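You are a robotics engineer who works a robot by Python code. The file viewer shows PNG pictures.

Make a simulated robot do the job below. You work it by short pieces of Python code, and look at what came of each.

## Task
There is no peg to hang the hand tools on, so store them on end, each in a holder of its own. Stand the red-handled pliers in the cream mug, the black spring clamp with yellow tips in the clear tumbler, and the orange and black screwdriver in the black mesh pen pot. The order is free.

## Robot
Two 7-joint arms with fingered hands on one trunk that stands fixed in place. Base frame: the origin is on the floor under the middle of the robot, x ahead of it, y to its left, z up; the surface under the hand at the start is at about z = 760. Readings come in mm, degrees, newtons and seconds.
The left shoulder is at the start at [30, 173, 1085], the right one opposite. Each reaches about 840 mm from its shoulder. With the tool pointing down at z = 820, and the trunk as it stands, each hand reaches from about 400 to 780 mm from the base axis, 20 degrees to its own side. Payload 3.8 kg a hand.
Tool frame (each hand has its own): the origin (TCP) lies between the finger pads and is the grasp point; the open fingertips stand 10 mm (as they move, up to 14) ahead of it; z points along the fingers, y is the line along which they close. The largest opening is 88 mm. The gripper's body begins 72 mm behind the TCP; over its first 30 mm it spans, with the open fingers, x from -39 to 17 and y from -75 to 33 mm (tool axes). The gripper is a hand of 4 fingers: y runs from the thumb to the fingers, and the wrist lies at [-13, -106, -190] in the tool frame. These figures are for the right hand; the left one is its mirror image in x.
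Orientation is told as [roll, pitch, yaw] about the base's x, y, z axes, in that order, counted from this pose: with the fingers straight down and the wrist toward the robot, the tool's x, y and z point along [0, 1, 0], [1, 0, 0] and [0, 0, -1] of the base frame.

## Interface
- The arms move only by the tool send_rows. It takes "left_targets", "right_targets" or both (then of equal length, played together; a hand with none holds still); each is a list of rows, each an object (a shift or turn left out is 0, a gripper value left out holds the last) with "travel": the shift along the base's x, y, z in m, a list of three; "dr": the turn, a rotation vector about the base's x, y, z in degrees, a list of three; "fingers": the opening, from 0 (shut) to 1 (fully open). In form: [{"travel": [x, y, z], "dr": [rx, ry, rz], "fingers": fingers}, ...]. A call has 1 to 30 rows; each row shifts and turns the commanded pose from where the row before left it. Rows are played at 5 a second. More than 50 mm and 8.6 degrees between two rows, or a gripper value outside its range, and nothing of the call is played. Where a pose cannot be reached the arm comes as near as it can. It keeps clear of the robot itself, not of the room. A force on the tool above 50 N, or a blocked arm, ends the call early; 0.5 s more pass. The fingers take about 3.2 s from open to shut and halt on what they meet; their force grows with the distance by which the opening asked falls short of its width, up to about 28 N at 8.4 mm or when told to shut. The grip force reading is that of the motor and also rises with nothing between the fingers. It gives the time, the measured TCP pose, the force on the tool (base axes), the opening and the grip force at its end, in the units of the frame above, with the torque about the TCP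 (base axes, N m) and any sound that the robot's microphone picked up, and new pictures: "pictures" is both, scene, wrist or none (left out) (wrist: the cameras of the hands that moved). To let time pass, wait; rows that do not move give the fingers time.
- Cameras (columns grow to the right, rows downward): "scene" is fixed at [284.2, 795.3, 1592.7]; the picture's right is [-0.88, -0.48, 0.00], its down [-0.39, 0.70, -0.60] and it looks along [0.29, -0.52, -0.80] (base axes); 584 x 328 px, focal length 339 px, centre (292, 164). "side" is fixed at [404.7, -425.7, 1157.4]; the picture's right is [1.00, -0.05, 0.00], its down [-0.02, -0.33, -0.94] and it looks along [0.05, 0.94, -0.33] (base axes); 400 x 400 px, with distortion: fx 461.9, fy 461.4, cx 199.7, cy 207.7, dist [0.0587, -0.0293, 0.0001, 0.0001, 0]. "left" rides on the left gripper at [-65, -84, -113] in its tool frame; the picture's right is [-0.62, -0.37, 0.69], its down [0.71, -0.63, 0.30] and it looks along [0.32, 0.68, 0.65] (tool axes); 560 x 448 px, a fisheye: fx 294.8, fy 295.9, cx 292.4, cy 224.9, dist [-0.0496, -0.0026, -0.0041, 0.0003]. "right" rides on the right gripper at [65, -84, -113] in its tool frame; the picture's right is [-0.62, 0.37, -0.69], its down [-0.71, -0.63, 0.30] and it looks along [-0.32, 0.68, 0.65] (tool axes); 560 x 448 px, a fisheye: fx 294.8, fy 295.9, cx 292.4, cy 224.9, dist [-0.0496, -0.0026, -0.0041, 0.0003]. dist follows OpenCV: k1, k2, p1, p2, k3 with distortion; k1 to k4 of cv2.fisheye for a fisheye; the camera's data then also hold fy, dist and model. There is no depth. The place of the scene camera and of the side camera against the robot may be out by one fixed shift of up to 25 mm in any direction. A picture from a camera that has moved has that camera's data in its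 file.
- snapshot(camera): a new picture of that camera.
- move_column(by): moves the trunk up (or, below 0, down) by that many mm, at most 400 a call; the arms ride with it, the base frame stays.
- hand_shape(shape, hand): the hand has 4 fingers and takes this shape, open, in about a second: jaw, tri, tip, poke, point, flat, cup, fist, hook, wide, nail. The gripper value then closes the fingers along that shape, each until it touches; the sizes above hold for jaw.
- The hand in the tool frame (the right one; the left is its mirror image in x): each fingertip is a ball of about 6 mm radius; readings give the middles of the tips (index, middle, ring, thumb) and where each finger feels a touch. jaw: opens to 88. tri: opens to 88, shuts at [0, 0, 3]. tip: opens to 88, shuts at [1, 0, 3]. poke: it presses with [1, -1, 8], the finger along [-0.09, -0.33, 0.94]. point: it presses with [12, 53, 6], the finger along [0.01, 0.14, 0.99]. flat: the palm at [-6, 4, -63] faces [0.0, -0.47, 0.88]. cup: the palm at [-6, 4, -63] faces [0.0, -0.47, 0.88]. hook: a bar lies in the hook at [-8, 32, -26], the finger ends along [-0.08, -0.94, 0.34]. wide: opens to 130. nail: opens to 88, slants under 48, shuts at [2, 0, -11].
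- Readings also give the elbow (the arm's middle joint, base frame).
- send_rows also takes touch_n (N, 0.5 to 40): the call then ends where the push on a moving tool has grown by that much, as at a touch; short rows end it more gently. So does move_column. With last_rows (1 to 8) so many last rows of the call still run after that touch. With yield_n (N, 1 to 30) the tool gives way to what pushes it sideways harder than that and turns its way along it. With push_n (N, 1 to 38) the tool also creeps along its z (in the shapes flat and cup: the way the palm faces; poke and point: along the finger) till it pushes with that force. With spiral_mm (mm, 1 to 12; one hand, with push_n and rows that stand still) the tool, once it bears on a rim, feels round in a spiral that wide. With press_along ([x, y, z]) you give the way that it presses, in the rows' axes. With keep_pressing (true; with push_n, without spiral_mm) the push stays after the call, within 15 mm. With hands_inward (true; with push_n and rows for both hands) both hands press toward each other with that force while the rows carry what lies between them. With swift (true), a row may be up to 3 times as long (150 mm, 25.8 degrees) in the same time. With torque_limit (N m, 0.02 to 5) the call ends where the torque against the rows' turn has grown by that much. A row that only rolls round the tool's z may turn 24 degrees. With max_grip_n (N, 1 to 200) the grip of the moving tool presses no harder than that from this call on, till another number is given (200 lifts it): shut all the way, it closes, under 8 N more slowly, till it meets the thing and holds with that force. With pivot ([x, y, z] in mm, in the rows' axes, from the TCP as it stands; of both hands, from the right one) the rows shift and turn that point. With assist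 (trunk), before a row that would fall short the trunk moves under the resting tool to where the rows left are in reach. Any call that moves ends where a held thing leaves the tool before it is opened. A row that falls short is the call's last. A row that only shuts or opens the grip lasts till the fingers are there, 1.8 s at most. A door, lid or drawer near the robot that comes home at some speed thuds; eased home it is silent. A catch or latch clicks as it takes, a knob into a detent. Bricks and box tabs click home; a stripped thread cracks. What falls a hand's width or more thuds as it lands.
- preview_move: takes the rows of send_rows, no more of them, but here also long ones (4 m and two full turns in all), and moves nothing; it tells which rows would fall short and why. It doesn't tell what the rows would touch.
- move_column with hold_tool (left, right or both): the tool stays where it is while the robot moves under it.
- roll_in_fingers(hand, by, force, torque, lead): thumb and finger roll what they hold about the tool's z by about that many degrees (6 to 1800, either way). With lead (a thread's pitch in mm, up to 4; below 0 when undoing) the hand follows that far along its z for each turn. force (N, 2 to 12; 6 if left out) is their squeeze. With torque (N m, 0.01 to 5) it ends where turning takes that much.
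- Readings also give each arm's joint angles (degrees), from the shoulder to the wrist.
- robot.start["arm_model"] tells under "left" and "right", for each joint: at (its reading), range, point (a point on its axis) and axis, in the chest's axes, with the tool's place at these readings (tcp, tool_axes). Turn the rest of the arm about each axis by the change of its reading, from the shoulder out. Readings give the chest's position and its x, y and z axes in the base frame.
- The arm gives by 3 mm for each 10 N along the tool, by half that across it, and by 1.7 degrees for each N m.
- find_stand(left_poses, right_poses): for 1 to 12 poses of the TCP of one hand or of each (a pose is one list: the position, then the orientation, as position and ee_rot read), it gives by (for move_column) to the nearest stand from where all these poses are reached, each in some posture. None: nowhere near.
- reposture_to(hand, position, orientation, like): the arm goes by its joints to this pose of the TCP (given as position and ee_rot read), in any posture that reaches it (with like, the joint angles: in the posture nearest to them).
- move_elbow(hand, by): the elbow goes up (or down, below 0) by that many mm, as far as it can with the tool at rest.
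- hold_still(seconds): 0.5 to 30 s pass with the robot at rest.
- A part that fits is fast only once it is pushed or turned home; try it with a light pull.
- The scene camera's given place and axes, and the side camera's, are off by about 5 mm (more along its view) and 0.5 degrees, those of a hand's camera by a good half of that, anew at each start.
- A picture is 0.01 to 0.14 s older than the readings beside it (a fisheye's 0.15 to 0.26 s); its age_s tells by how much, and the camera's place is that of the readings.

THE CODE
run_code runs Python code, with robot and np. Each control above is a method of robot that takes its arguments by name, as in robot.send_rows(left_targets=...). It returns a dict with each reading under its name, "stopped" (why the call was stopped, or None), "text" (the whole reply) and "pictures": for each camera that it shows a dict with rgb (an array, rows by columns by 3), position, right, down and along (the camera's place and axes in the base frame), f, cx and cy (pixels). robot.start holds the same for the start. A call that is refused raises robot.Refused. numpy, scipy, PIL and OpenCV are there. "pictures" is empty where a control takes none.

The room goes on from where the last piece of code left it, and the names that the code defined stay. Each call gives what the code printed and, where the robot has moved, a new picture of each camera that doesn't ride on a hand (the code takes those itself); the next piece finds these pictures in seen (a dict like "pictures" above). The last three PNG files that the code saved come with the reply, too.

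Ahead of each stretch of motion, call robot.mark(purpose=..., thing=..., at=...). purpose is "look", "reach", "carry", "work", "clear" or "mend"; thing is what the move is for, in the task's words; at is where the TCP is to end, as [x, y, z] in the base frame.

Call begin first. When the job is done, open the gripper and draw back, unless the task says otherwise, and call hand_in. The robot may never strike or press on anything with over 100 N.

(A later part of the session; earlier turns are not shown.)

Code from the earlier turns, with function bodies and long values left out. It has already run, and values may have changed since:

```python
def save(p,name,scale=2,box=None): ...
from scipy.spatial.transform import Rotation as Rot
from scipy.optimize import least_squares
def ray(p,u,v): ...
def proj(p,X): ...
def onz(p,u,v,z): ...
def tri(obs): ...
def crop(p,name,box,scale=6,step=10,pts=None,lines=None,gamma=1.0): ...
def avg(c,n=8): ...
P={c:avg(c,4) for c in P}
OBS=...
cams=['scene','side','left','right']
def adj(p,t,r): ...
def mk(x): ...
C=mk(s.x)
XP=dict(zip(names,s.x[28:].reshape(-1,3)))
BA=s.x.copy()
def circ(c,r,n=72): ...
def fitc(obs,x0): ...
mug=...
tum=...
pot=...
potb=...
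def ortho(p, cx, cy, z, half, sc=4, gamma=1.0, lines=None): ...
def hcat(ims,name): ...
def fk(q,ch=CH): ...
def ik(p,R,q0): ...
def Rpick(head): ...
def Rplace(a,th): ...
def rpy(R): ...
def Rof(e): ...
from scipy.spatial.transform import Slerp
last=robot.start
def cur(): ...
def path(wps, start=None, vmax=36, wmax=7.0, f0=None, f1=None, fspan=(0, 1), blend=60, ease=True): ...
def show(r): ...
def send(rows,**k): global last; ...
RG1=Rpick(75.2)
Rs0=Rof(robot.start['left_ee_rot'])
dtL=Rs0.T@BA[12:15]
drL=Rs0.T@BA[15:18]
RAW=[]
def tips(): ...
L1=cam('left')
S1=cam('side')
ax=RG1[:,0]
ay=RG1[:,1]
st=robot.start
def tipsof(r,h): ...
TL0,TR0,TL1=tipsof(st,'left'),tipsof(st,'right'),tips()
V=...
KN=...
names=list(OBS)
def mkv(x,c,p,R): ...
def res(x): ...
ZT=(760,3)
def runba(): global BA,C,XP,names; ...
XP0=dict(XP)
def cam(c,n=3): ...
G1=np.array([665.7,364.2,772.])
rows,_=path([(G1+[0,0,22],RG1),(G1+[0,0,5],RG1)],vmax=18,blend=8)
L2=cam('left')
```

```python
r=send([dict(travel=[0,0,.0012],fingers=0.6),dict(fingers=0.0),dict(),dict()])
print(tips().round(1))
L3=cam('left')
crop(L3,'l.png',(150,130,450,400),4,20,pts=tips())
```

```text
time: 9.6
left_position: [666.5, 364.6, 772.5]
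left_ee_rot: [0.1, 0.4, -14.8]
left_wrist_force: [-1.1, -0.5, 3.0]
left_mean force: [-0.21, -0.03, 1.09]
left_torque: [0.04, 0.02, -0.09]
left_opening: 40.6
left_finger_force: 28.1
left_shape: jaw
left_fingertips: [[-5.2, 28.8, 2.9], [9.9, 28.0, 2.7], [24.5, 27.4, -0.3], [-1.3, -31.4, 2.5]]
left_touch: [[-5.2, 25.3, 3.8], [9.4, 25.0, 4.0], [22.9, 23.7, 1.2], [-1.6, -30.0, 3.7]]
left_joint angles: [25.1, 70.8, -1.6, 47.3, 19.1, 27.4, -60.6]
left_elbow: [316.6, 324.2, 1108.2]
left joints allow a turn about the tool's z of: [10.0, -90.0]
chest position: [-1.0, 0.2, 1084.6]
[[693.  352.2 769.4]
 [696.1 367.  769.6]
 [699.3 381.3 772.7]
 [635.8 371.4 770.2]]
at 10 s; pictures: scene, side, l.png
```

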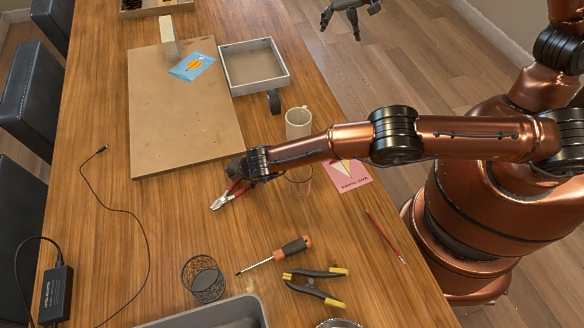

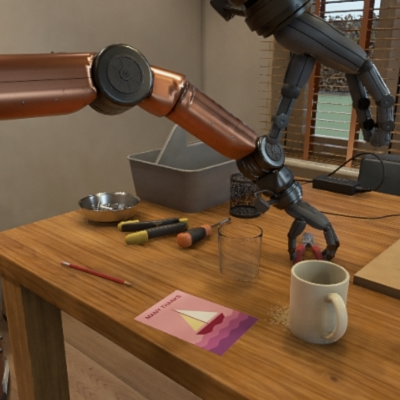

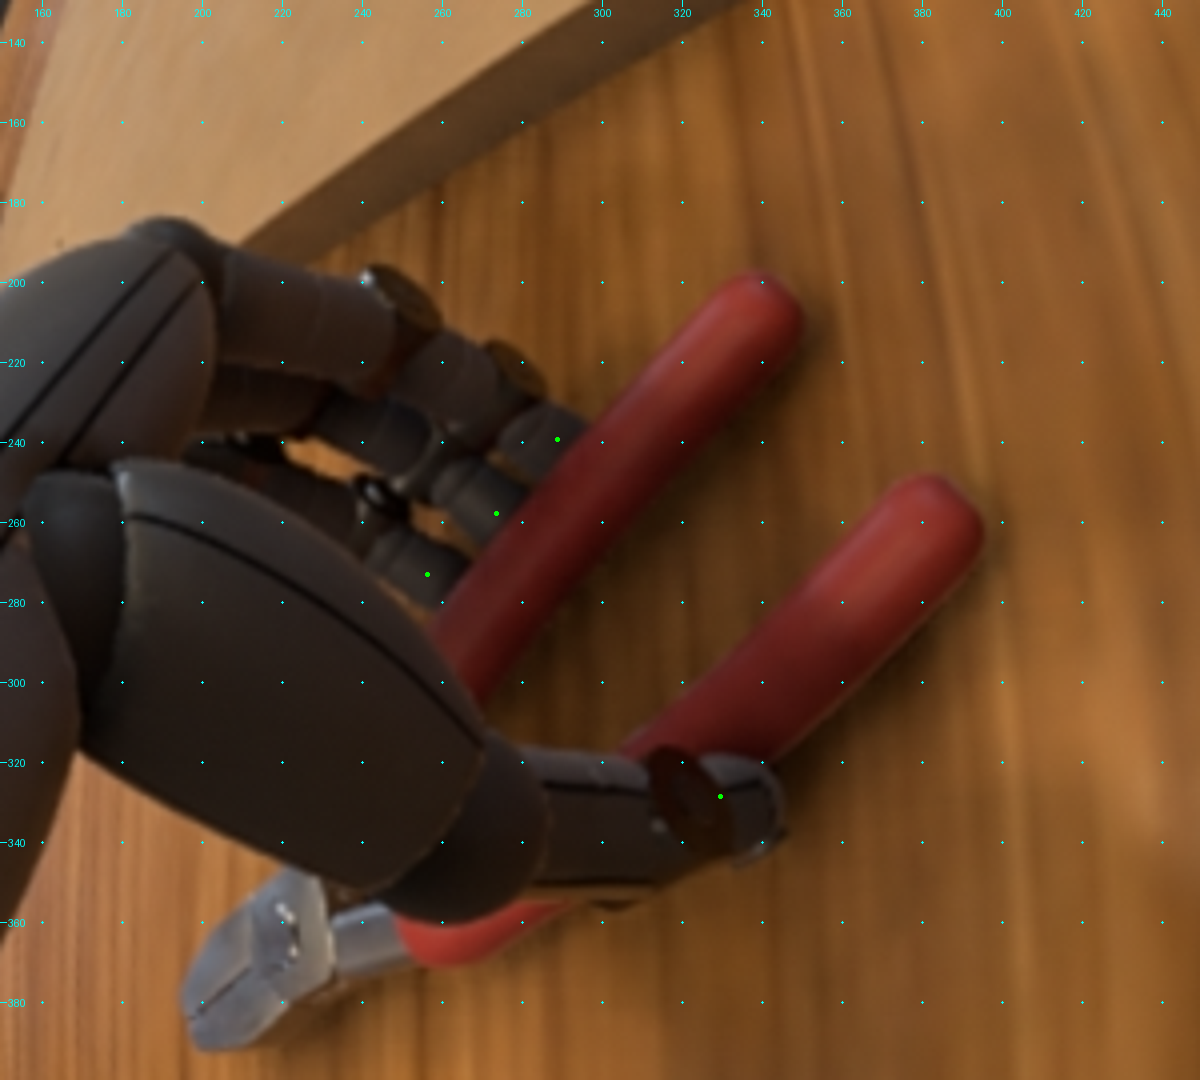

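```python
def fitall():
    global mug,tum,pot,potb
    mug=fitc([(C['scene'],[(284.4,116.5),(311.5,116),(298,106.3),(298,126)]),(C['side'],[(290.6,270),(349.2,276),(314,259.5),(324,285.5)]),(C['left'],[(411,28),(449.8,21),(435,12),(426,37)]),(C['right'],[(71.7,196),(131.5,197),(101,164.8),(102,228.6)])],[606,145,860,40])
    tum=fitc([(C['scene'],[(283.3,171),(312.2,170),(298,157.7),(298,182.2)]),(C['side'],[(218,231),(262,231.5),(240,239)]),(C['left'],[(388,113),(436.3,103),(417,86.3),(405,130)]),(C['l1'],[(506.5,440),(520,347),(555,278)])],[516,320,850,40])
    pot=fitc([(C['scene'],[(179.7,275),(202,253.5),(196,291.2),(218.7,271)]),(C['side'],[(229.7,177),(262.3,178),(246,172.3),(246,182.5)]),(C['left'],[(237.3,255),(250,270.3),(267.5,245)])],[580,660,850,40])
    potb=fitc([(C['scene'],[(225,282),(206,303)]),(C['side'],[(229.3,212.5),(260.5,213),(245,217.7)]),(C['left'],[(304,255),(285,279.5),(290,238.5)])],[580,660,762,40])
    print(mug[0],tum[0],pot[0],potb[0])
fitall()
RP1=Rplace(-80,17)
nose=np.array([131,0,6.])
hd=lambda a:np.array([np.cos(np.radians(a)),np.sin(np.radians(a)),0])
N1=np.r_[mug[0][:2],768]-7*hd(-80);E1=N1-RP1@nose;print(E1)
robot.mark(purpose='carry',thing='red-handled pliers',at=E1.tolist())
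Ra=Rplace(-102,76)
rows,_=path([(G1+[-4,-10,60],Ra)],vmax=16,wmax=5)
print(len(rows))
r=send(rows)
L4=cam('left');S4=cam('side')
p,R=cur()
crop(L4,'l.png',(150,130,450,400),4,20,pts=tips())
crop(S4,'s.png',(180,80,400,300),4,pts=[p+R@nose,p+R@[-44,20,6],p+R@[-44,-20,6]])
```

```text
[609.7 141.2 854.8  40.2] [519.6 316.  850.6  39. ] [583.8 658.4 854.5  41.7] [584.4 658.5 763.3  41.2]
[614.13894489 116.02549257 895.03015326]
6
time: 11.4
left_position: [659.4, 354.3, 830.6]
left_ee_rot: [-14.0, -0.1, -12.1]
left_wrist_force: [-0.3, -0.1, -1.4]
left_torque: [-0.05, 0.04, -0.02]
left_opening: 39.6
left_finger_force: 27.9
left_shape: jaw
left_fingertips: [[-4.3, 28.9, 3.5], [10.2, 27.9, 4.2], [22.8, 27.0, -0.2], [-1.3, -31.4, 2.5]]
left_touch: [[-4.7, 26.6, 3.8], [9.8, 25.1, 4.3], [23.0, 23.2, 1.3], [-0.5, -29.3, 3.3]]
left_joint angles: [27.2, 66.9, 1.4, 44.2, 22.8, 41.6, -53.9]
left_elbow: [307.7, 336.9, 1124.8]
left joints allow a turn about the tool's z of: [10.0, -90.0]
chest position: [-0.6, 0.5, 1084.6]
at 11 s; pictures: scene, side, l.png, s.png
```

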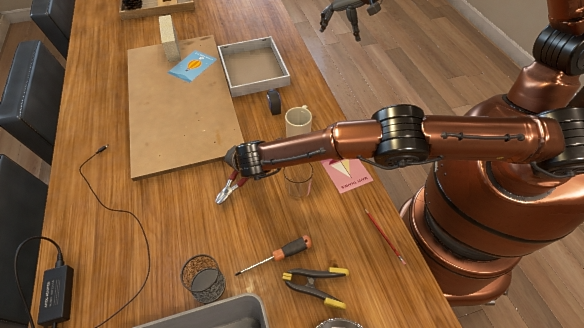

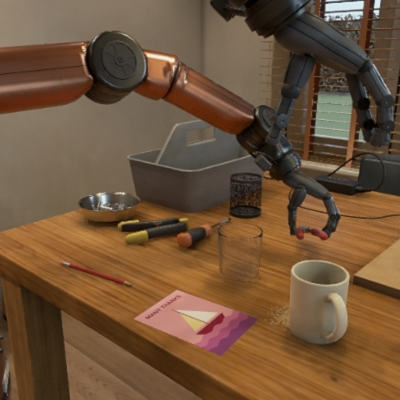

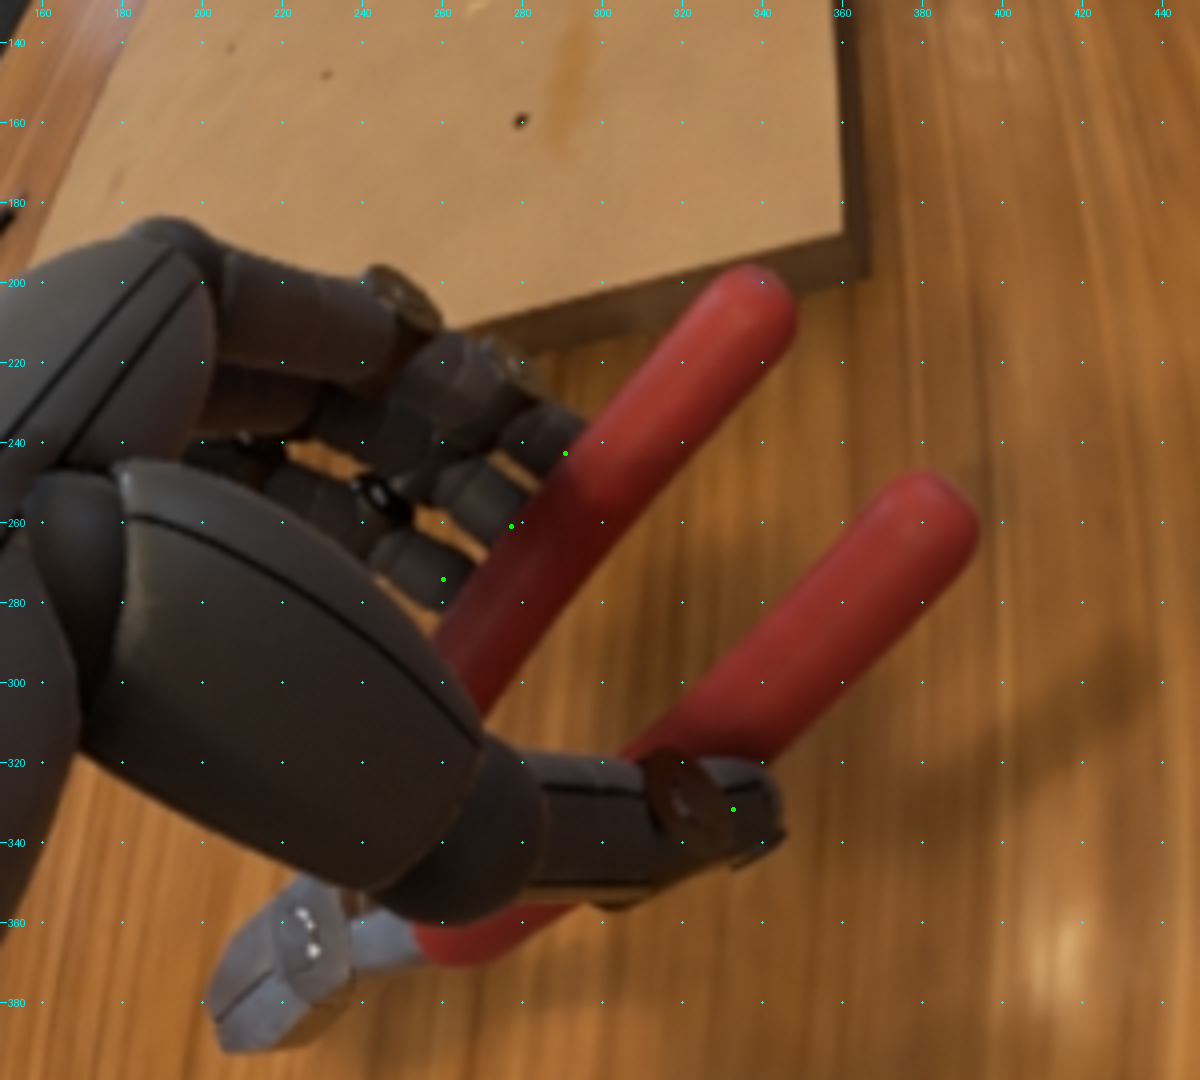

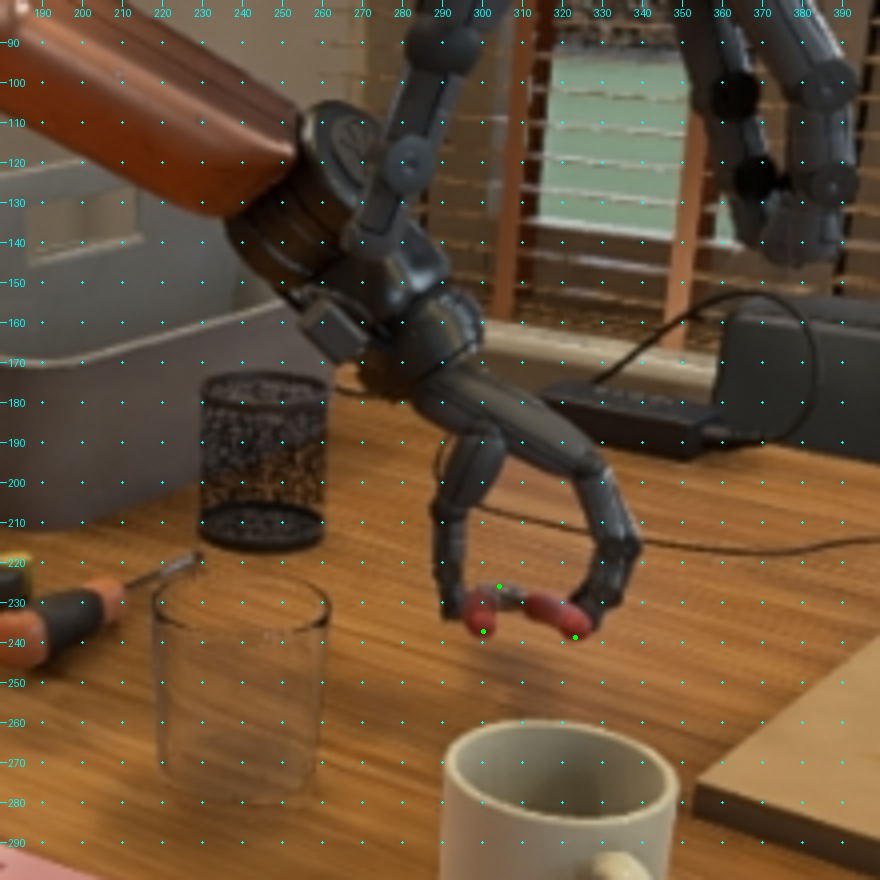

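```python
nose=np.array([131,0,10.])
H1=np.r_[mug[0][:2],872]+4*hd(-80)-RP1@nose
Rm=Rplace(-88,32)
rows,poses=path([([640,220,985],Rm),(H1,RP1)],vmax=28,wmax=6.5)
def check(poses,pt):
    q=np.array(last['left_joint angles'])
    for p,R in poses:
        q,e=ik(p,R,q);J=fk(q)[2]
        print(p.round(),'tip',(p+R@pt).round(),'wr',J[5].round(),'el',J[3].round(),q.round(),round(e,1))
check(poses,nose)
pv=robot.preview_move(left_targets=rows)['text'];print(pv)
if pv.startswith('every row'):
    r=send(rows)
    L5=cam('left');S5=cam('side');R5=cam('right');Sc5=cam('scene')
    p,R=cur();pts=[p+R@nose,p+R@[-44,20,4],p+R@[-44,-20,4]];ln=[circ(mug[0][:3],mug[0][3])]
    crop(L5,'l.png',(100,130,460,448),3,20,pts=pts,lines=ln)
    crop(S5,'s.png',(220,80,400,350),4,pts=pts,lines=ln)
    crop(R5,'r.png',(0,30,300,300),3.5,20,pts=pts,lines=ln)
```

```text
[659. 348. 837.] tip [683. 469. 792.] wr [ 567.  433. 1016.] el [ 305.  338. 1128.] [ 27.  66.   2.  44.  23.  42. -53.] 0.0
[657. 337. 851.] tip [679. 455. 797.] wr [ 564.  431. 1024.] el [ 302.  340. 1137.] [ 27.  65.   3.  47.  25.  43. -51.] 0.0
[654. 319. 871.] tip [672. 432. 805.] wr [ 560.  427. 1035.] el [ 297.  344. 1151.] [ 28.  62.   5.  51.  28.  44. -49.] 0.0
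[652. 302. 891.] tip [666. 408. 814.] wr [ 556.  423. 1044.] el [ 291.  347. 1163.] [ 28.  60.   7.  54.  31.  44. -47.] 0.0
[649. 285. 911.] tip [660. 383. 824.] wr [ 550.  417. 1052.] el [ 285.  351. 1175.] [ 29.  57.   9.  58.  34.  44. -45.] 0.0
[647. 267. 931.] tip [653. 357. 835.] wr [ 545.  410. 1060.] el [ 279.  354. 1185.] [ 30.  55.  12.  62.  37.  43. -44.] 0.0
[644. 249. 950.] tip [647. 329. 846.] wr [ 539.  401. 1065.] el [ 272.  358. 1195.] [ 31.  53.  14.  66.  41.  42. -43.] 0.0
[641. 230. 966.] tip [641. 300. 855.] wr [ 531.  388. 1068.] el [ 265.  361. 1203.] [ 32.  51.  17.  71.  45.  40. -43.] 0.0
[637. 209. 979.] tip [635. 269. 862.] wr [ 523.  371. 1067.] el [ 259.  366. 1209.] [ 34.  50.  21.  76.  49.  37. -44.] 0.0
[632. 185. 988.] tip [629. 237. 867.] wr [ 513.  350. 1064.] el [ 252.  371. 1212.] [ 36.  49.  26.  82.  55.  33. -48.] 0.0
[627. 161. 993.] tip [623. 205. 869.] wr [ 502.  326. 1058.] el [ 247.  379. 1208.] [ 39.  50.  32.  87.  61.  28. -54.] 0.0
[621. 135. 997.] tip [616. 171. 870.] wr [ 490.  300. 1051.] el [ 243.  391. 1194.] [ 43.  52.  41.  93.  69.  21. -63.] 0.0
[617. 118. 999.] tip [612. 149. 871.] wr [ 483.  282. 1046.] el [ 241.  402. 1176.] [ 46.  55.  48.  96.  76.  16. -72.] 0.0
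[ 615.  109. 1000.] tip [610. 137. 872.] wr [ 479.  273. 1044.] el [ 239.  408. 1163.] [ 48.  58.  52.  97.  81.  13. -79.] 0.0
every row is in reach
left fingertips at the last pose, as now bent (base frame): [[645.0, 111.0, 1003.0], [644.0, 113.0, 989.0], [641.0, 121.0, 978.0], [585.0, 101.0, 1000.0]]
time: 15.4
left_position: [615.0, 110.2, 1000.3]
left_ee_rot: [-73.0, 0.0, 10.1]
left_wrist_force: [0.4, 1.0, -2.8]
left_torque: [-0.03, 0.0, 0.0]
left_opening: 39.6
left_finger_force: 27.8
left_shape: jaw
left_fingertips: [[-4.8, 27.9, 3.2], [8.6, 27.7, 2.8], [23.1, 25.8, 0.0], [-1.3, -31.4, 2.5]]
left_touch: [[-4.5, 24.8, 4.5], [9.0, 24.7, 3.8], [23.0, 23.0, 1.4], [-0.9, -29.2, 3.9]]
left_joint angles: [48.9, 58.0, 52.9, 98.0, 82.1, 12.1, -79.8]
left_elbow: [240.7, 407.0, 1159.4]
left joints allow a turn about the tool's z of: [100.0, -10.0]
chest position: [-0.7, 0.4, 1084.6]
at 15 s; pictures: scene, side, l.png, s.png, r.png
```

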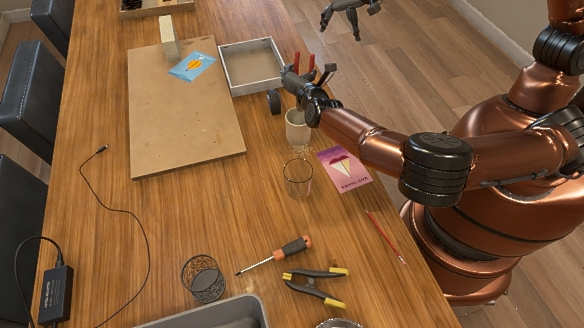

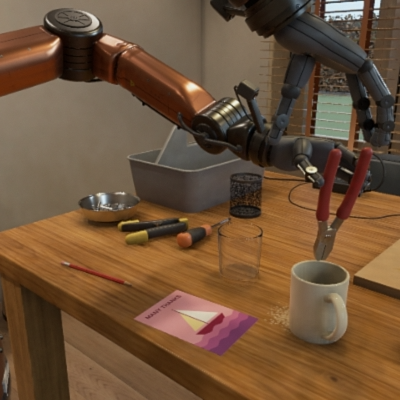

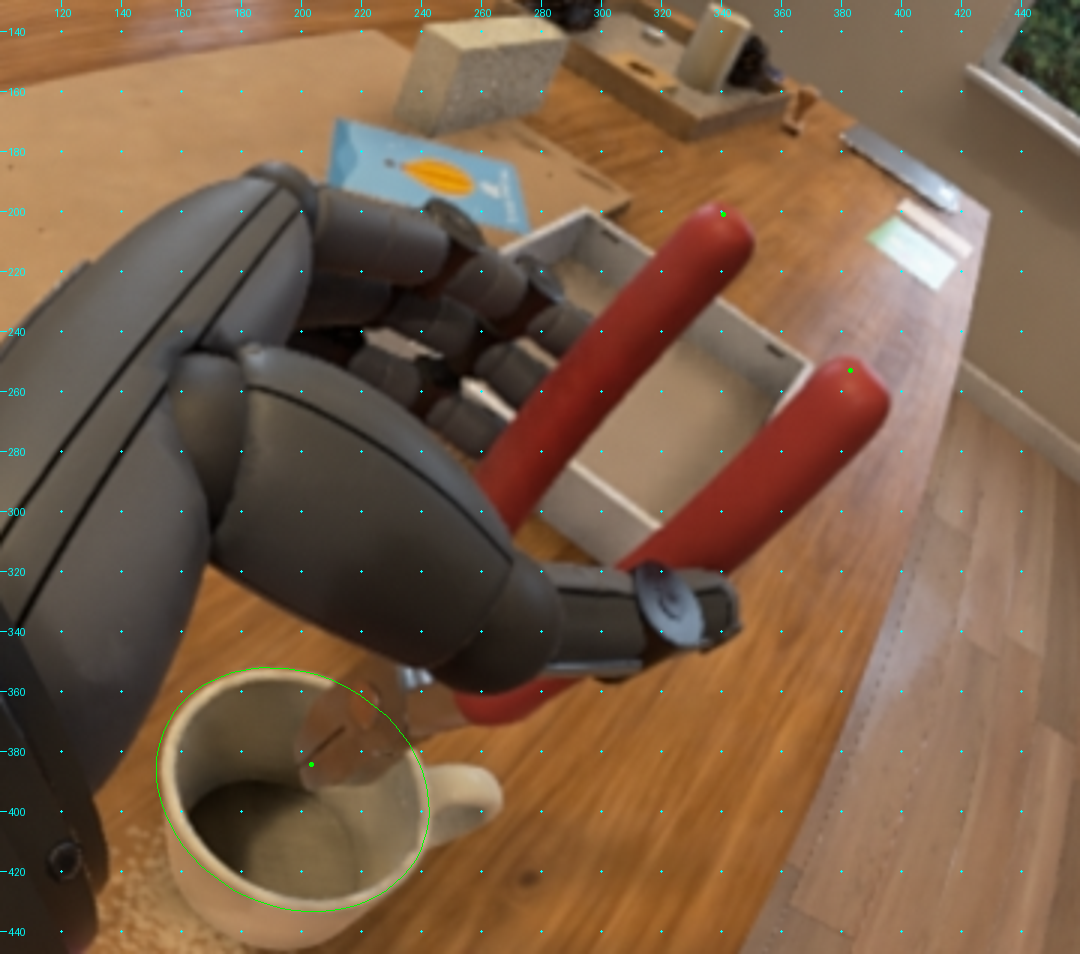

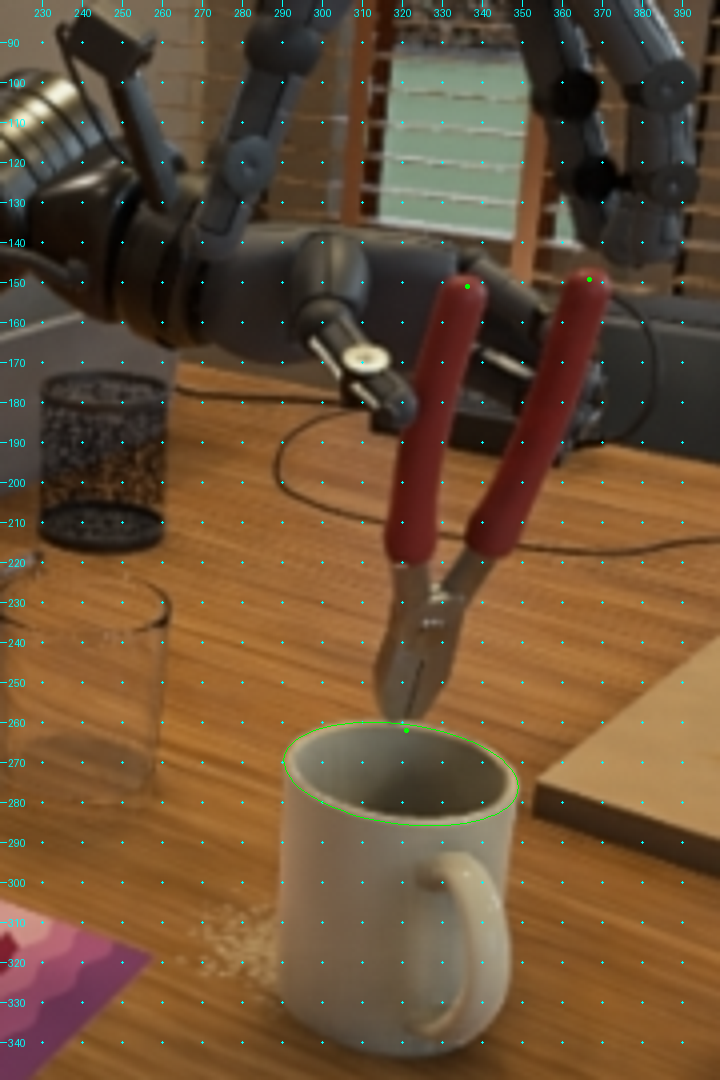

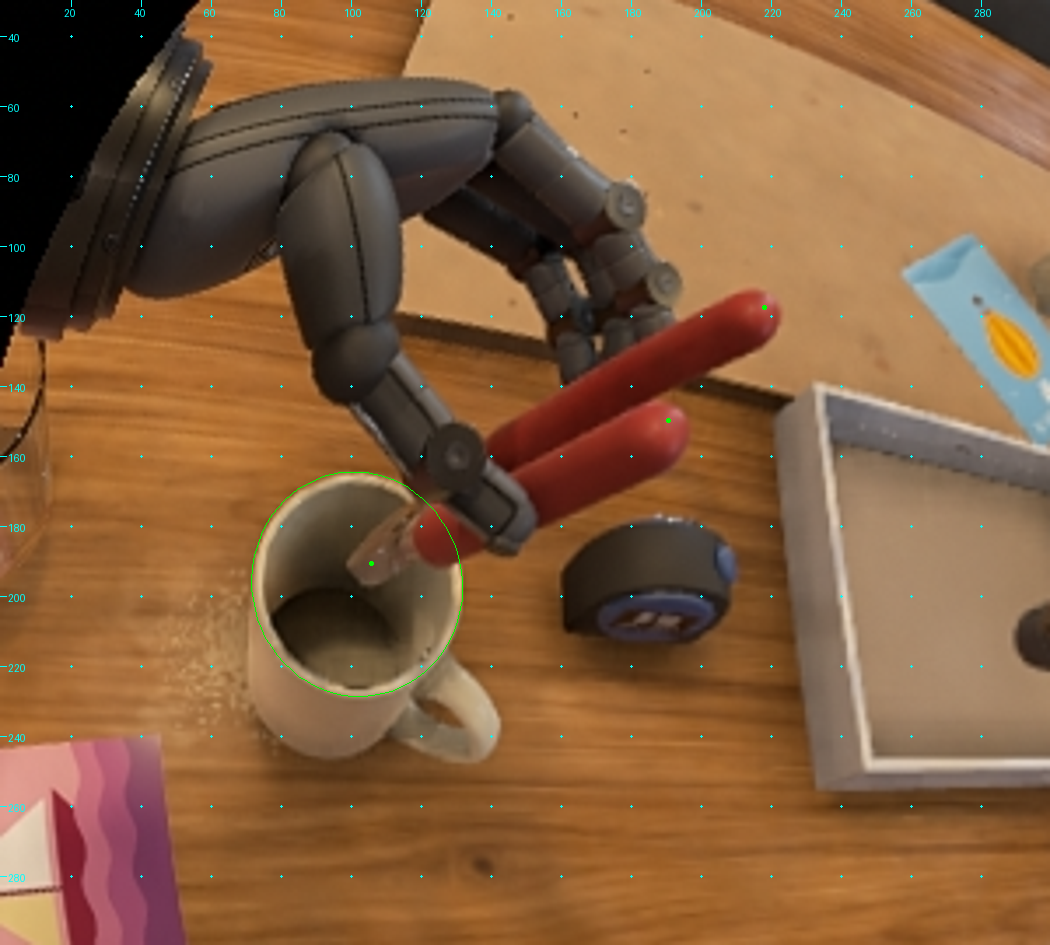

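```python
N1=np.r_[mug[0][:2],776]-9*hd(-80)
rows,poses=path([(N1-RP1@nose,RP1)],vmax=20)
r=send(rows)
if not r['stopped']:
    r=send([dict(travel=[0,0,-.002])]*9,touch_n=2.5)
L6=cam('left');S6=cam('side');R6=cam('right')
p,R=cur();pts=[p+R@nose,p+R@[-44,20,4],p+R@[-44,-20,4]];print(np.round(pts,1),tips().round(1))
crop(L6,'l.png',(100,130,460,448),3,20,pts=pts,lines=ln)
crop(S6,'s.png',(190,140,400,350),4,pts=pts,lines=ln)
crop(R6,'r.png',(20,100,220,280),5,20,pts=pts,lines=ln)
```

```text
time: 17.3
left_position: [612.6, 120.8, 903.8]
left_ee_rot: [-73.0, 0.0, 10.1]
left_wrist_force: [0.0, -0.1, -3.4]
left_torque: [0.01, -0.01, -0.01]
left_opening: 39.6
left_finger_force: 28.2
left_shape: jaw
left_fingertips: [[-4.8, 27.9, 3.2], [8.6, 27.7, 2.8], [23.1, 25.8, 0.0], [0.2, -32.1, 3.4]]
left_touch: [[-4.9, 24.5, 3.8], [9.8, 25.2, 3.7], [22.8, 22.9, 0.4], [0.1, -28.5, 3.8]]
left_joint angles: [50.7, 69.9, 48.3, 92.7, 78.3, 16.3, -86.9]
left_elbow: [245.8, 412.5, 1092.9]
left joints allow a turn about the tool's z of: [90.0, -20.0]
chest position: [-0.7, 0.4, 1084.6]
time: 19.6
left_position: [613.8, 120.7, 891.9]
left_ee_rot: [-73.0, 0.0, 10.1]
left_wrist_force: [0.0, -1.1, -0.2]
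left_torque: [0.01, 0.04, 0.0]
left_opening: 39.5
left_finger_force: 28.2
left_shape: jaw
left_fingertips: [[-4.8, 27.9, 3.2], [8.6, 27.7, 2.8], [23.1, 25.8, 0.0], [-0.8, -32.6, 2.8]]
left_touch: [[-5.2, 24.6, 4.3], [8.0, 25.0, 4.5], [21.8, 22.7, 1.6], [-1.2, -29.2, 3.3]]
left_joint angles: [50.4, 71.5, 47.4, 91.3, 77.4, 17.1, -87.0]
left_elbow: [248.2, 411.4, 1085.2]
left joints allow a turn about the tool's z of: [80.0, -30.0]
chest position: [-0.9, 0.2, 1084.6]
stopped in row 9 (left hand): the force on the tool changed by as much as was asked; the commanded pose now lies on the row's line, as far along as the tool got
[[608.8 149.  763.7]
 [636.4 107.8 932.8]
 [597.  100.8 932.8]] [[642.1 121.2 895.6]
 [641.1 125.4 882.9]
 [638.  131.9 869.8]
 [582.2 112.1 891.8]]
at 20 s; pictures: scene, side, l.png, s.png, r.png
```

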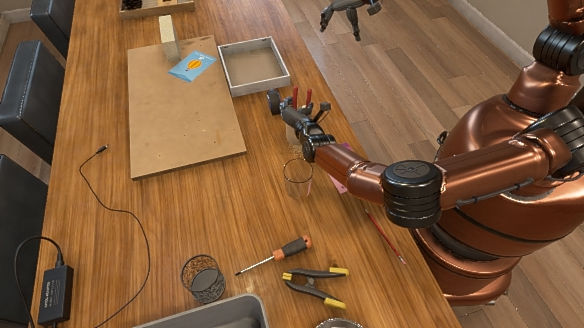

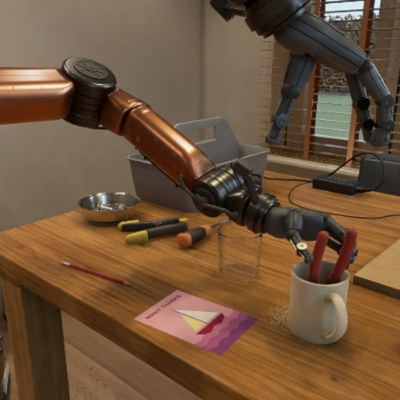

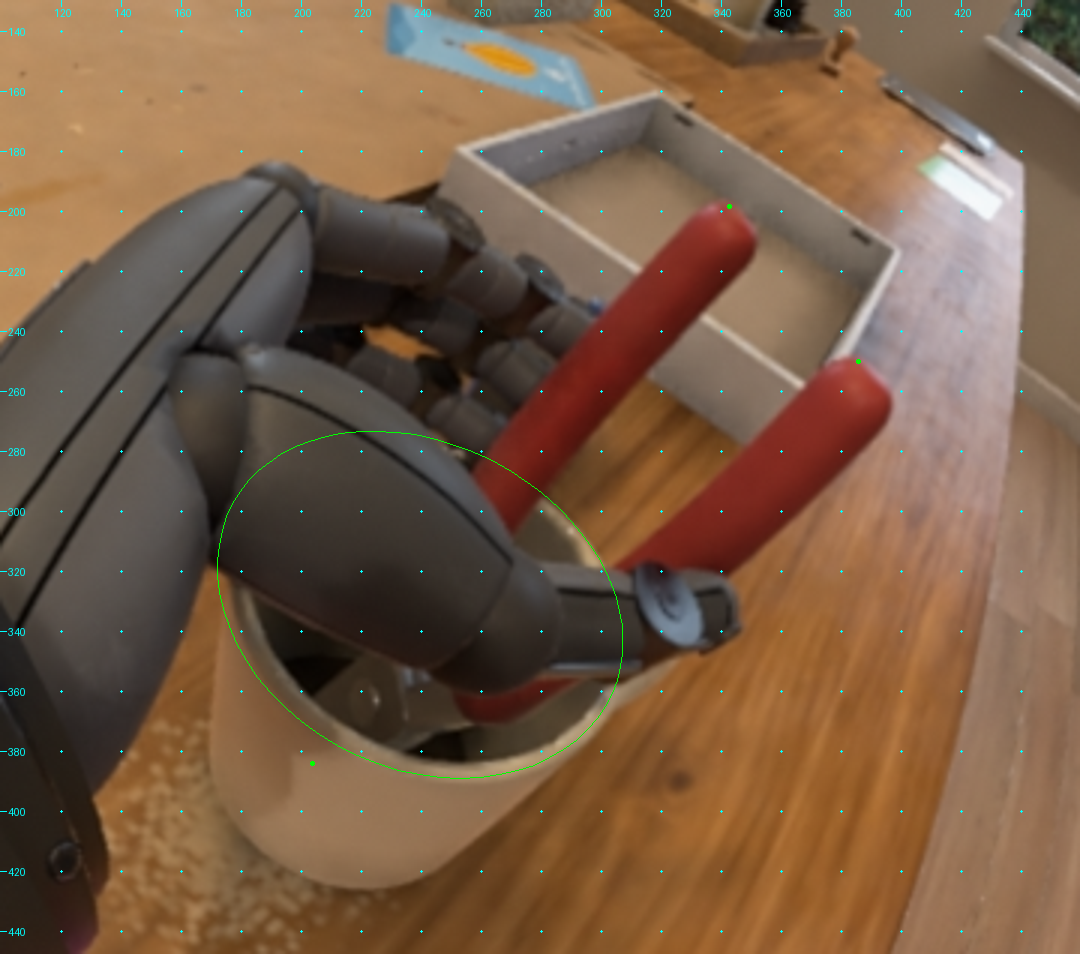

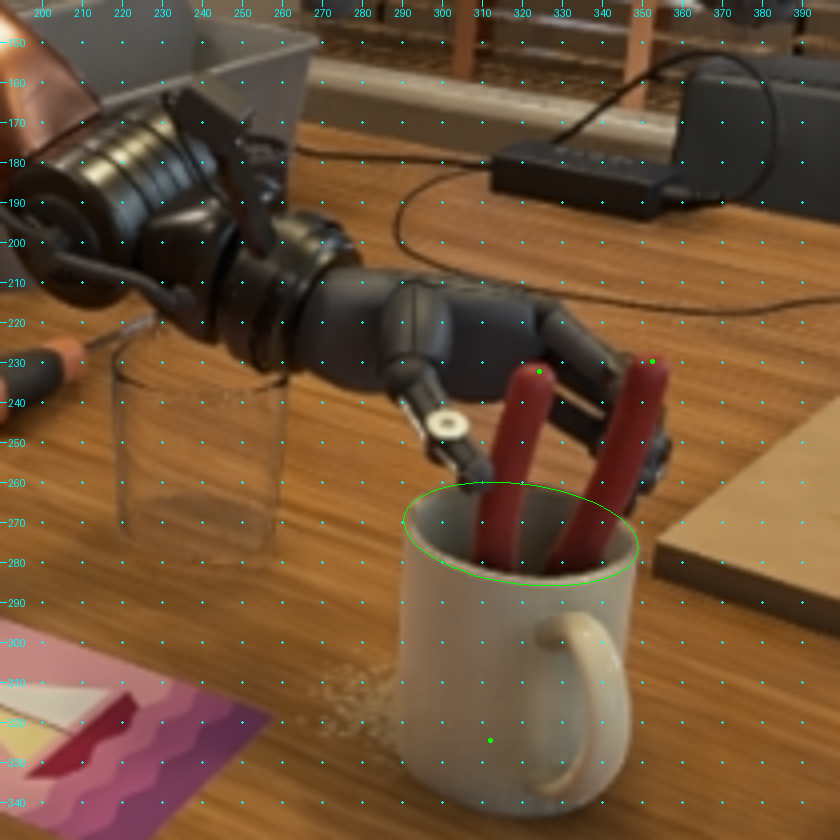

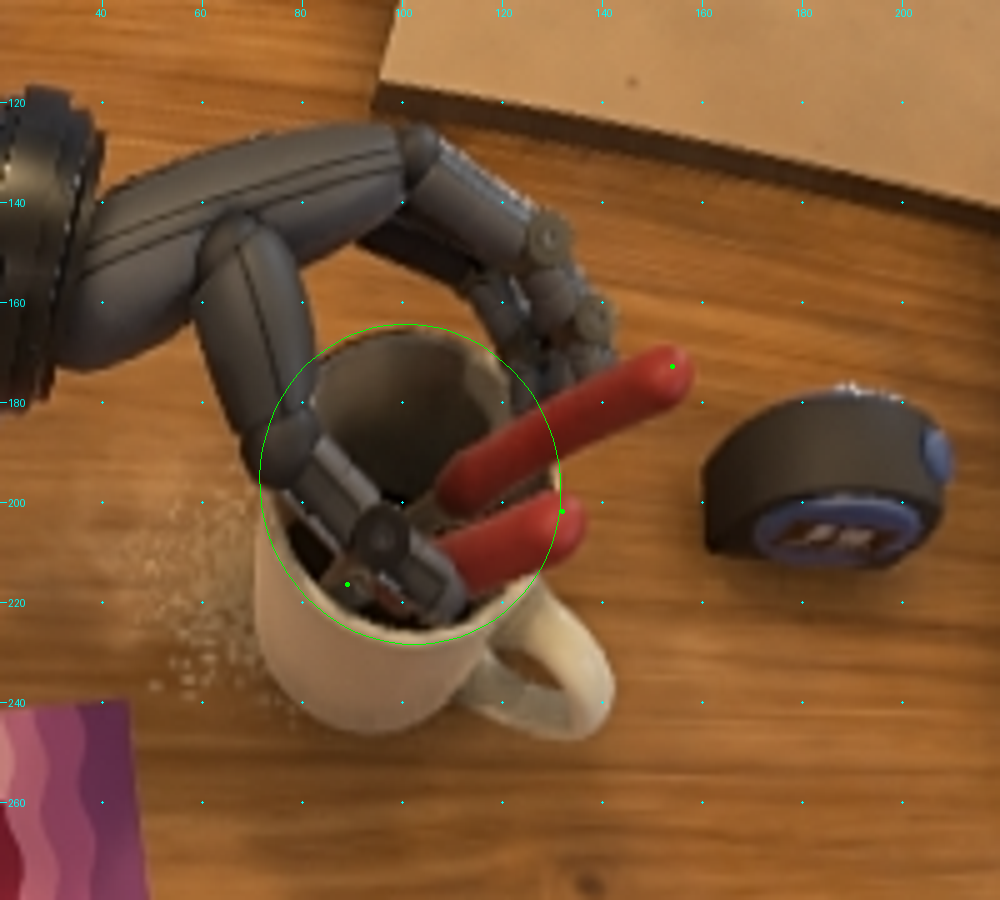

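```python
p,R=cur()
r=send([dict(dr=(R[:,1]*1.2).tolist())]*2,pivot=(R@nose).tolist())
p,R=cur()
robot.mark(purpose='clear',thing='red-handled pliers',at=(p-60*R[:,2]+[0,0,20]).tolist())
r=send([dict(fingers=0.78)])
L7=cam('left');S7=cam('side')
crop(L7,'l.png',(100,130,460,448),2.5,20,lines=ln)
G2=np.array([317,487,775.]);RG2=Rpick(22);ax=RG2[:,0];ay=RG2[:,1]
hcat([ortho(C[c],350,535,771,95,4,lines=[[G2-25*ax,G2+25*ax],[G2-20*ay,G2+20*ay]]) for c in ['scene','left']],'o1.png')
hcat([ortho(C[c],350,535,781,95,4,lines=[[G2-25*ax,G2+25*ax],[G2-20*ay,G2+20*ay]]) for c in ['scene','left']],'o2.png')
```

```text
time: 20.2
left_position: [615.4, 114.3, 891.2]
left_ee_rot: [-70.6, 0.0, 10.3]
left_wrist_force: [0.3, 0.0, 0.2]
left_torque: [-0.03, 0.01, 0.0]
left_opening: 39.5
left_finger_force: 27.9
left_shape: jaw
left_fingertips: [[-4.8, 27.9, 3.2], [8.6, 27.7, 2.8], [23.1, 25.8, 0.0], [0.1, -31.9, 3.3]]
left_touch: [[-5.0, 25.0, 4.2], [8.1, 25.3, 4.3], [22.2, 22.7, 0.3], [0.3, -28.9, 2.5]]
left_joint angles: [50.7, 71.8, 49.4, 92.3, 79.6, 13.0, -91.2]
left_elbow: [250.7, 410.4, 1083.9]
left joints allow a turn about the tool's z of: [80.0, -20.0]
chest position: [-0.8, 0.2, 1084.6]
time: 21.5
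left_position: [615.6, 114.5, 890.7]
left_ee_rot: [-70.6, -0.1, 10.3]
left_wrist_force: [0.1, -0.1, 0.2]
left_mean force: [-0.12, -0.33, 0.39]
left_torque: [0.03, -0.01, 0.01]
left_opening: 68.9
left_finger_force: 0.0
left_shape: jaw
left_fingertips: [[-4.7, 40.8, 3.0], [8.8, 40.7, 4.7], [22.6, 41.1, -0.9], [0.4, -42.6, 1.4]]
left_joint angles: [50.7, 71.8, 49.3, 92.2, 79.5, 13.2, -91.1]
left_elbow: [249.4, 411.5, 1078.1]
left joints allow a turn about the tool's z of: [80.0, -20.0]
chest position: [-0.9, 0.3, 1084.6]
at 22 s; pictures: scene, side, l.png, o1.png, o2.png
```

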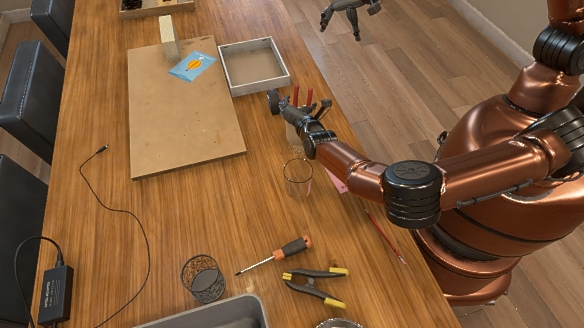

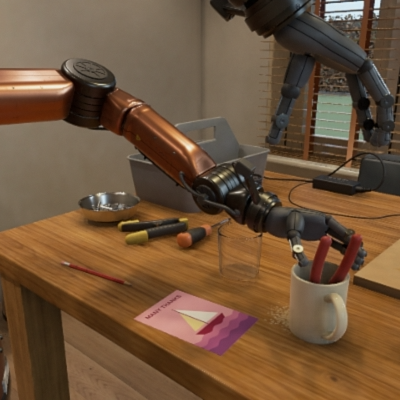

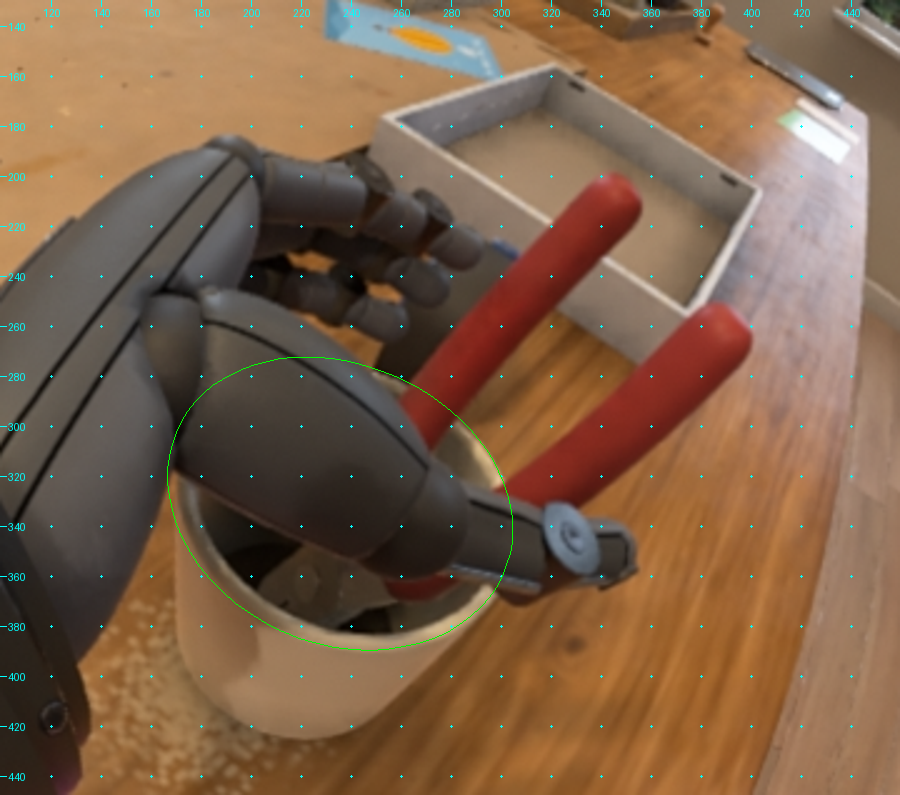

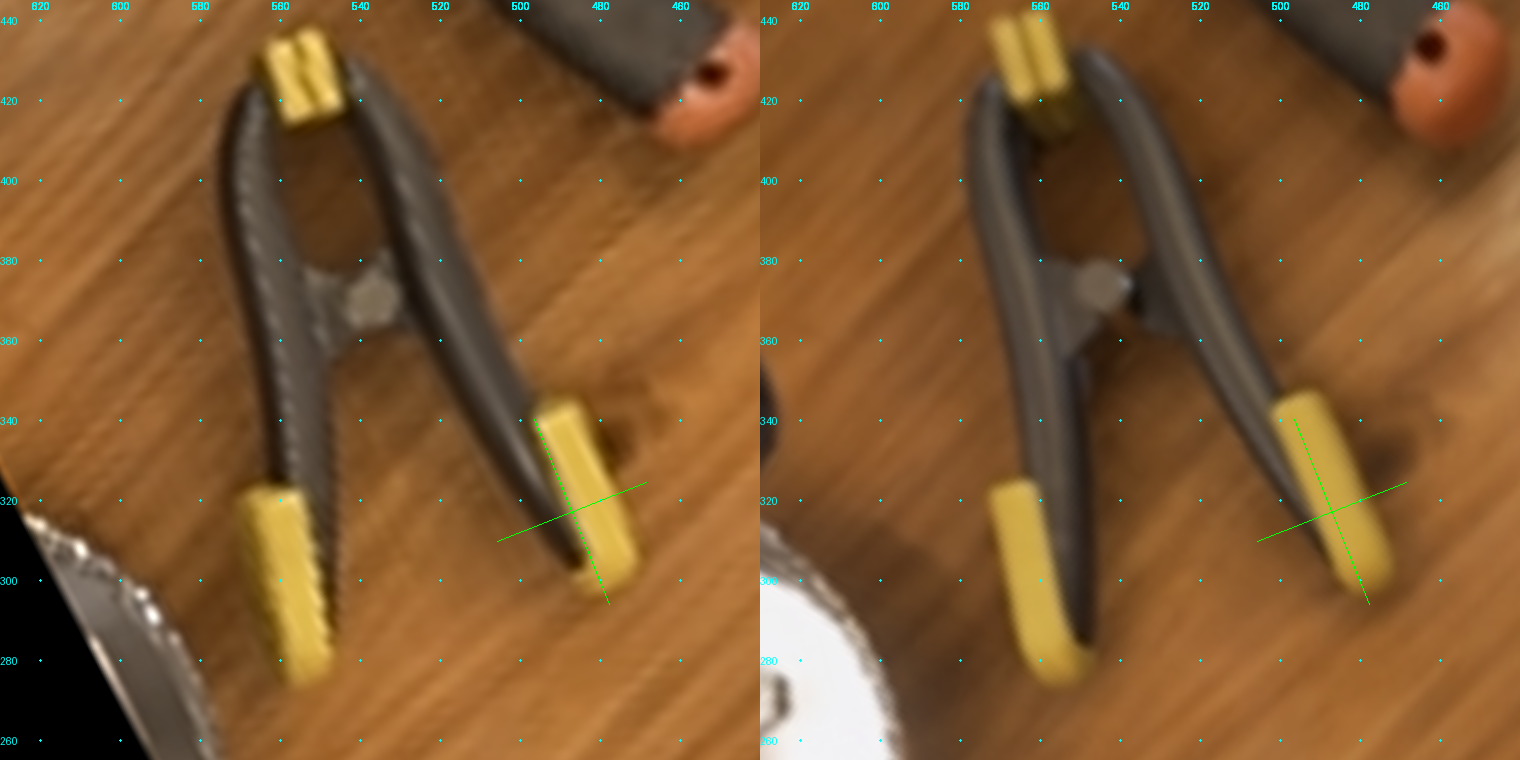

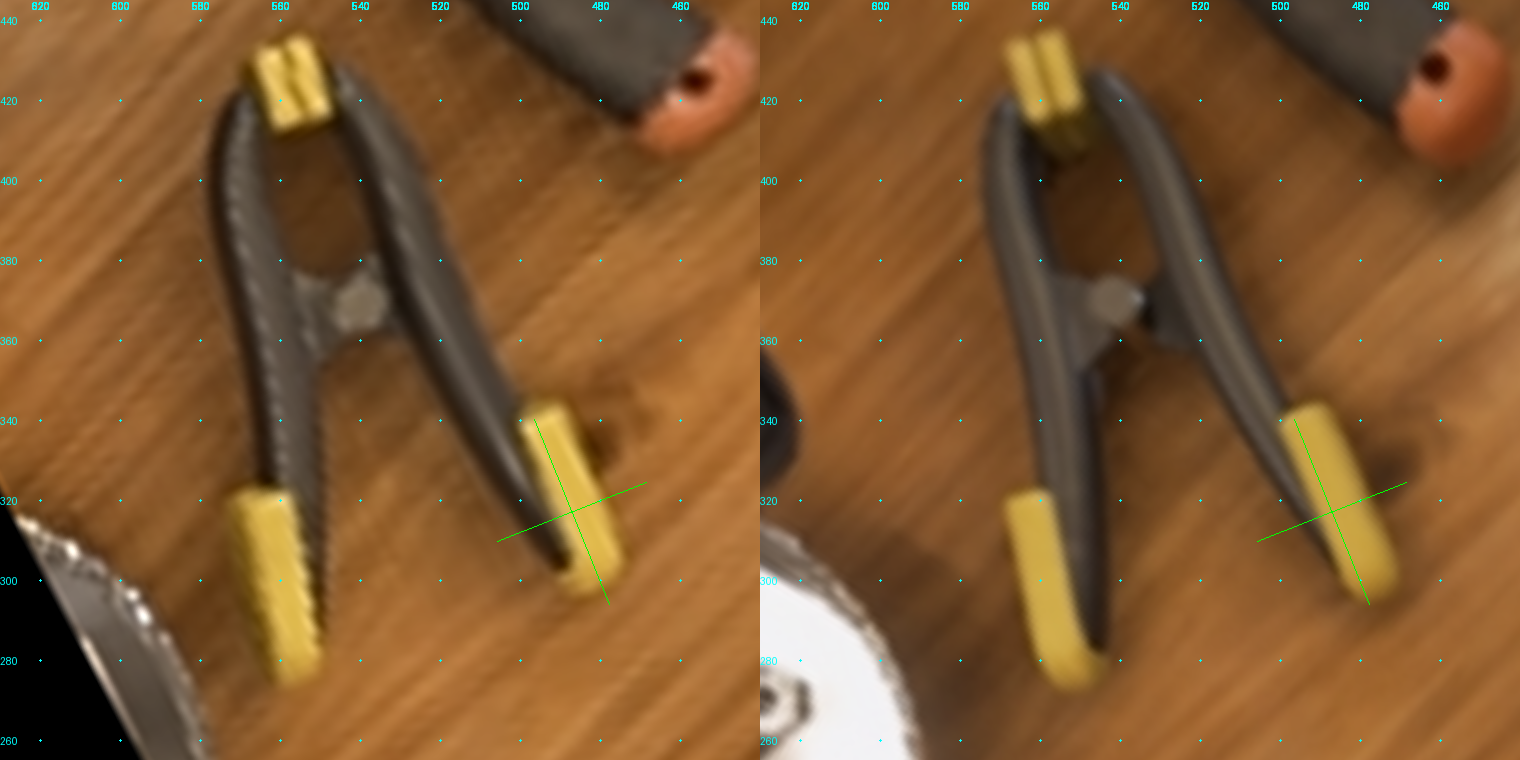

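```python
G2=np.array([316.5,487.3,774.5])
p,R=cur()
sl=Slerp([0,1],Rot.from_matrix([R,RG2]))
wps=[(p-65*R[:,2]+[0,0,18],R),([400,440,925],sl(.78).as_matrix()),(G2+[0,0,48],RG2)]
rows,poses=path(wps,vmax=34,wmax=7.5,blend=40,f1=42/88,fspan=(.25,1))
print(len(rows));check(poses,np.array([-65,-84,-113]))
pv=robot.preview_move(left_targets=rows+[dict(travel=[0,0,-.048])])['text'];print(pv)
```

```text
19
[614. 124. 897.] tip [516. 192. 995.] wr [477. 285. 948.] el [ 248.  413. 1093.] [ 50.  70.  48.  92.  78.  15. -88.] 0.0
[611. 142. 909.] tip [ 513.  211. 1008.] wr [473. 304. 960.] el [ 242.  416. 1114.] [ 50.  66.  45.  93.  75.  18. -82.] 0.0
[602. 169. 923.] tip [ 504.  238. 1022.] wr [468. 332. 976.] el [ 234.  418. 1142.] [ 50.  60.  41.  93.  70.  24. -75.] 0.0
[588. 195. 929.] tip [ 491.  264. 1029.] wr [461. 362. 987.] el [ 226.  419. 1163.] [ 50.  56.  36.  92.  64.  30. -70.] 0.0
[569. 220. 929.] tip [ 474.  289. 1030.] wr [454. 392. 996.] el [ 218.  420. 1178.] [ 51.  53.  32.  91.  57.  36. -68.] 0.0
[550. 245. 929.] tip [ 456.  313. 1031.] wr [ 446.  421. 1005.] el [ 210.  422. 1189.] [ 51.  50.  29.  89.  51.  42. -69.] 0.0
[531. 270. 928.] tip [ 438.  337. 1032.] wr [ 439.  447. 1015.] el [ 202.  424. 1197.] [ 52.  48.  27.  87.  45.  48. -70.] 0.0
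[512. 295. 928.] tip [ 419.  361. 1033.] wr [ 430.  472. 1025.] el [ 194.  426. 1204.] [ 53.  47.  26.  85.  40.  53. -73.] 0.0
[493. 320. 927.] tip [ 401.  385. 1034.] wr [ 422.  495. 1036.] el [ 186.  428. 1210.] [ 55.  45.  24.  84.  36.  57. -76.] 0.0
[473. 345. 927.] tip [ 382.  409. 1035.] wr [ 412.  516. 1047.] el [ 179.  430. 1215.] [ 56.  44.  24.  82.  31.  61. -81.] 0.0
[454. 370. 926.] tip [ 363.  433. 1035.] wr [ 401.  535. 1058.] el [ 171.  432. 1220.] [ 57.  43.  23.  80.  27.  65. -85.] 0.0
[435. 395. 926.] tip [ 345.  456. 1036.] wr [ 390.  552. 1069.] el [ 163.  434. 1225.] [ 59.  41.  22.  79.  23.  68. -91.] 0.0
[416. 419. 925.] tip [ 325.  479. 1035.] wr [ 377.  568. 1079.] el [ 154.  435. 1230.] [ 61.  40.  22.  78.  20.  70. -96.] 0.0
[396. 439. 915.] tip [ 306.  497. 1027.] wr [ 362.  578. 1079.] el [ 146.  438. 1232.] [  63.   39.   22.   79.   16.   70. -103.] 0.0
[377. 453. 896.] tip [ 286.  510. 1008.] wr [ 345.  584. 1067.] el [ 138.  442. 1231.] [  65.   39.   22.   81.   14.   68. -110.] 0.0
[357. 465. 872.] tip [266. 521. 984.] wr [ 327.  587. 1050.] el [ 130.  447. 1227.] [  67.   40.   22.   83.   11.   65. -116.] 0.0
[337. 476. 847.] tip [245. 531. 960.] wr [ 308.  589. 1031.] el [ 122.  452. 1222.] [  70.   40.   21.   86.    9.   62. -123.] 0.0
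[323. 484. 831.] tip [232. 537. 944.] wr [ 295.  590. 1019.] el [ 116.  456. 1219.] [  71.   41.   21.   87.    7.   59. -127.] 0.0
[316. 487. 822.] tip [225. 541. 936.] wr [ 288.  590. 1012.] el [ 114.  458. 1216.] [  72.   41.   21.   88.    6.   58. -129.] 0.0
every row is in reach
left fingertips at the last pose, as now bent (base frame): [[327.0, 449.0, 770.0], [340.0, 454.0, 769.0], [352.0, 460.0, 773.0], [300.0, 528.0, 772.0]]
at 22 s; pictures: scene, side
```

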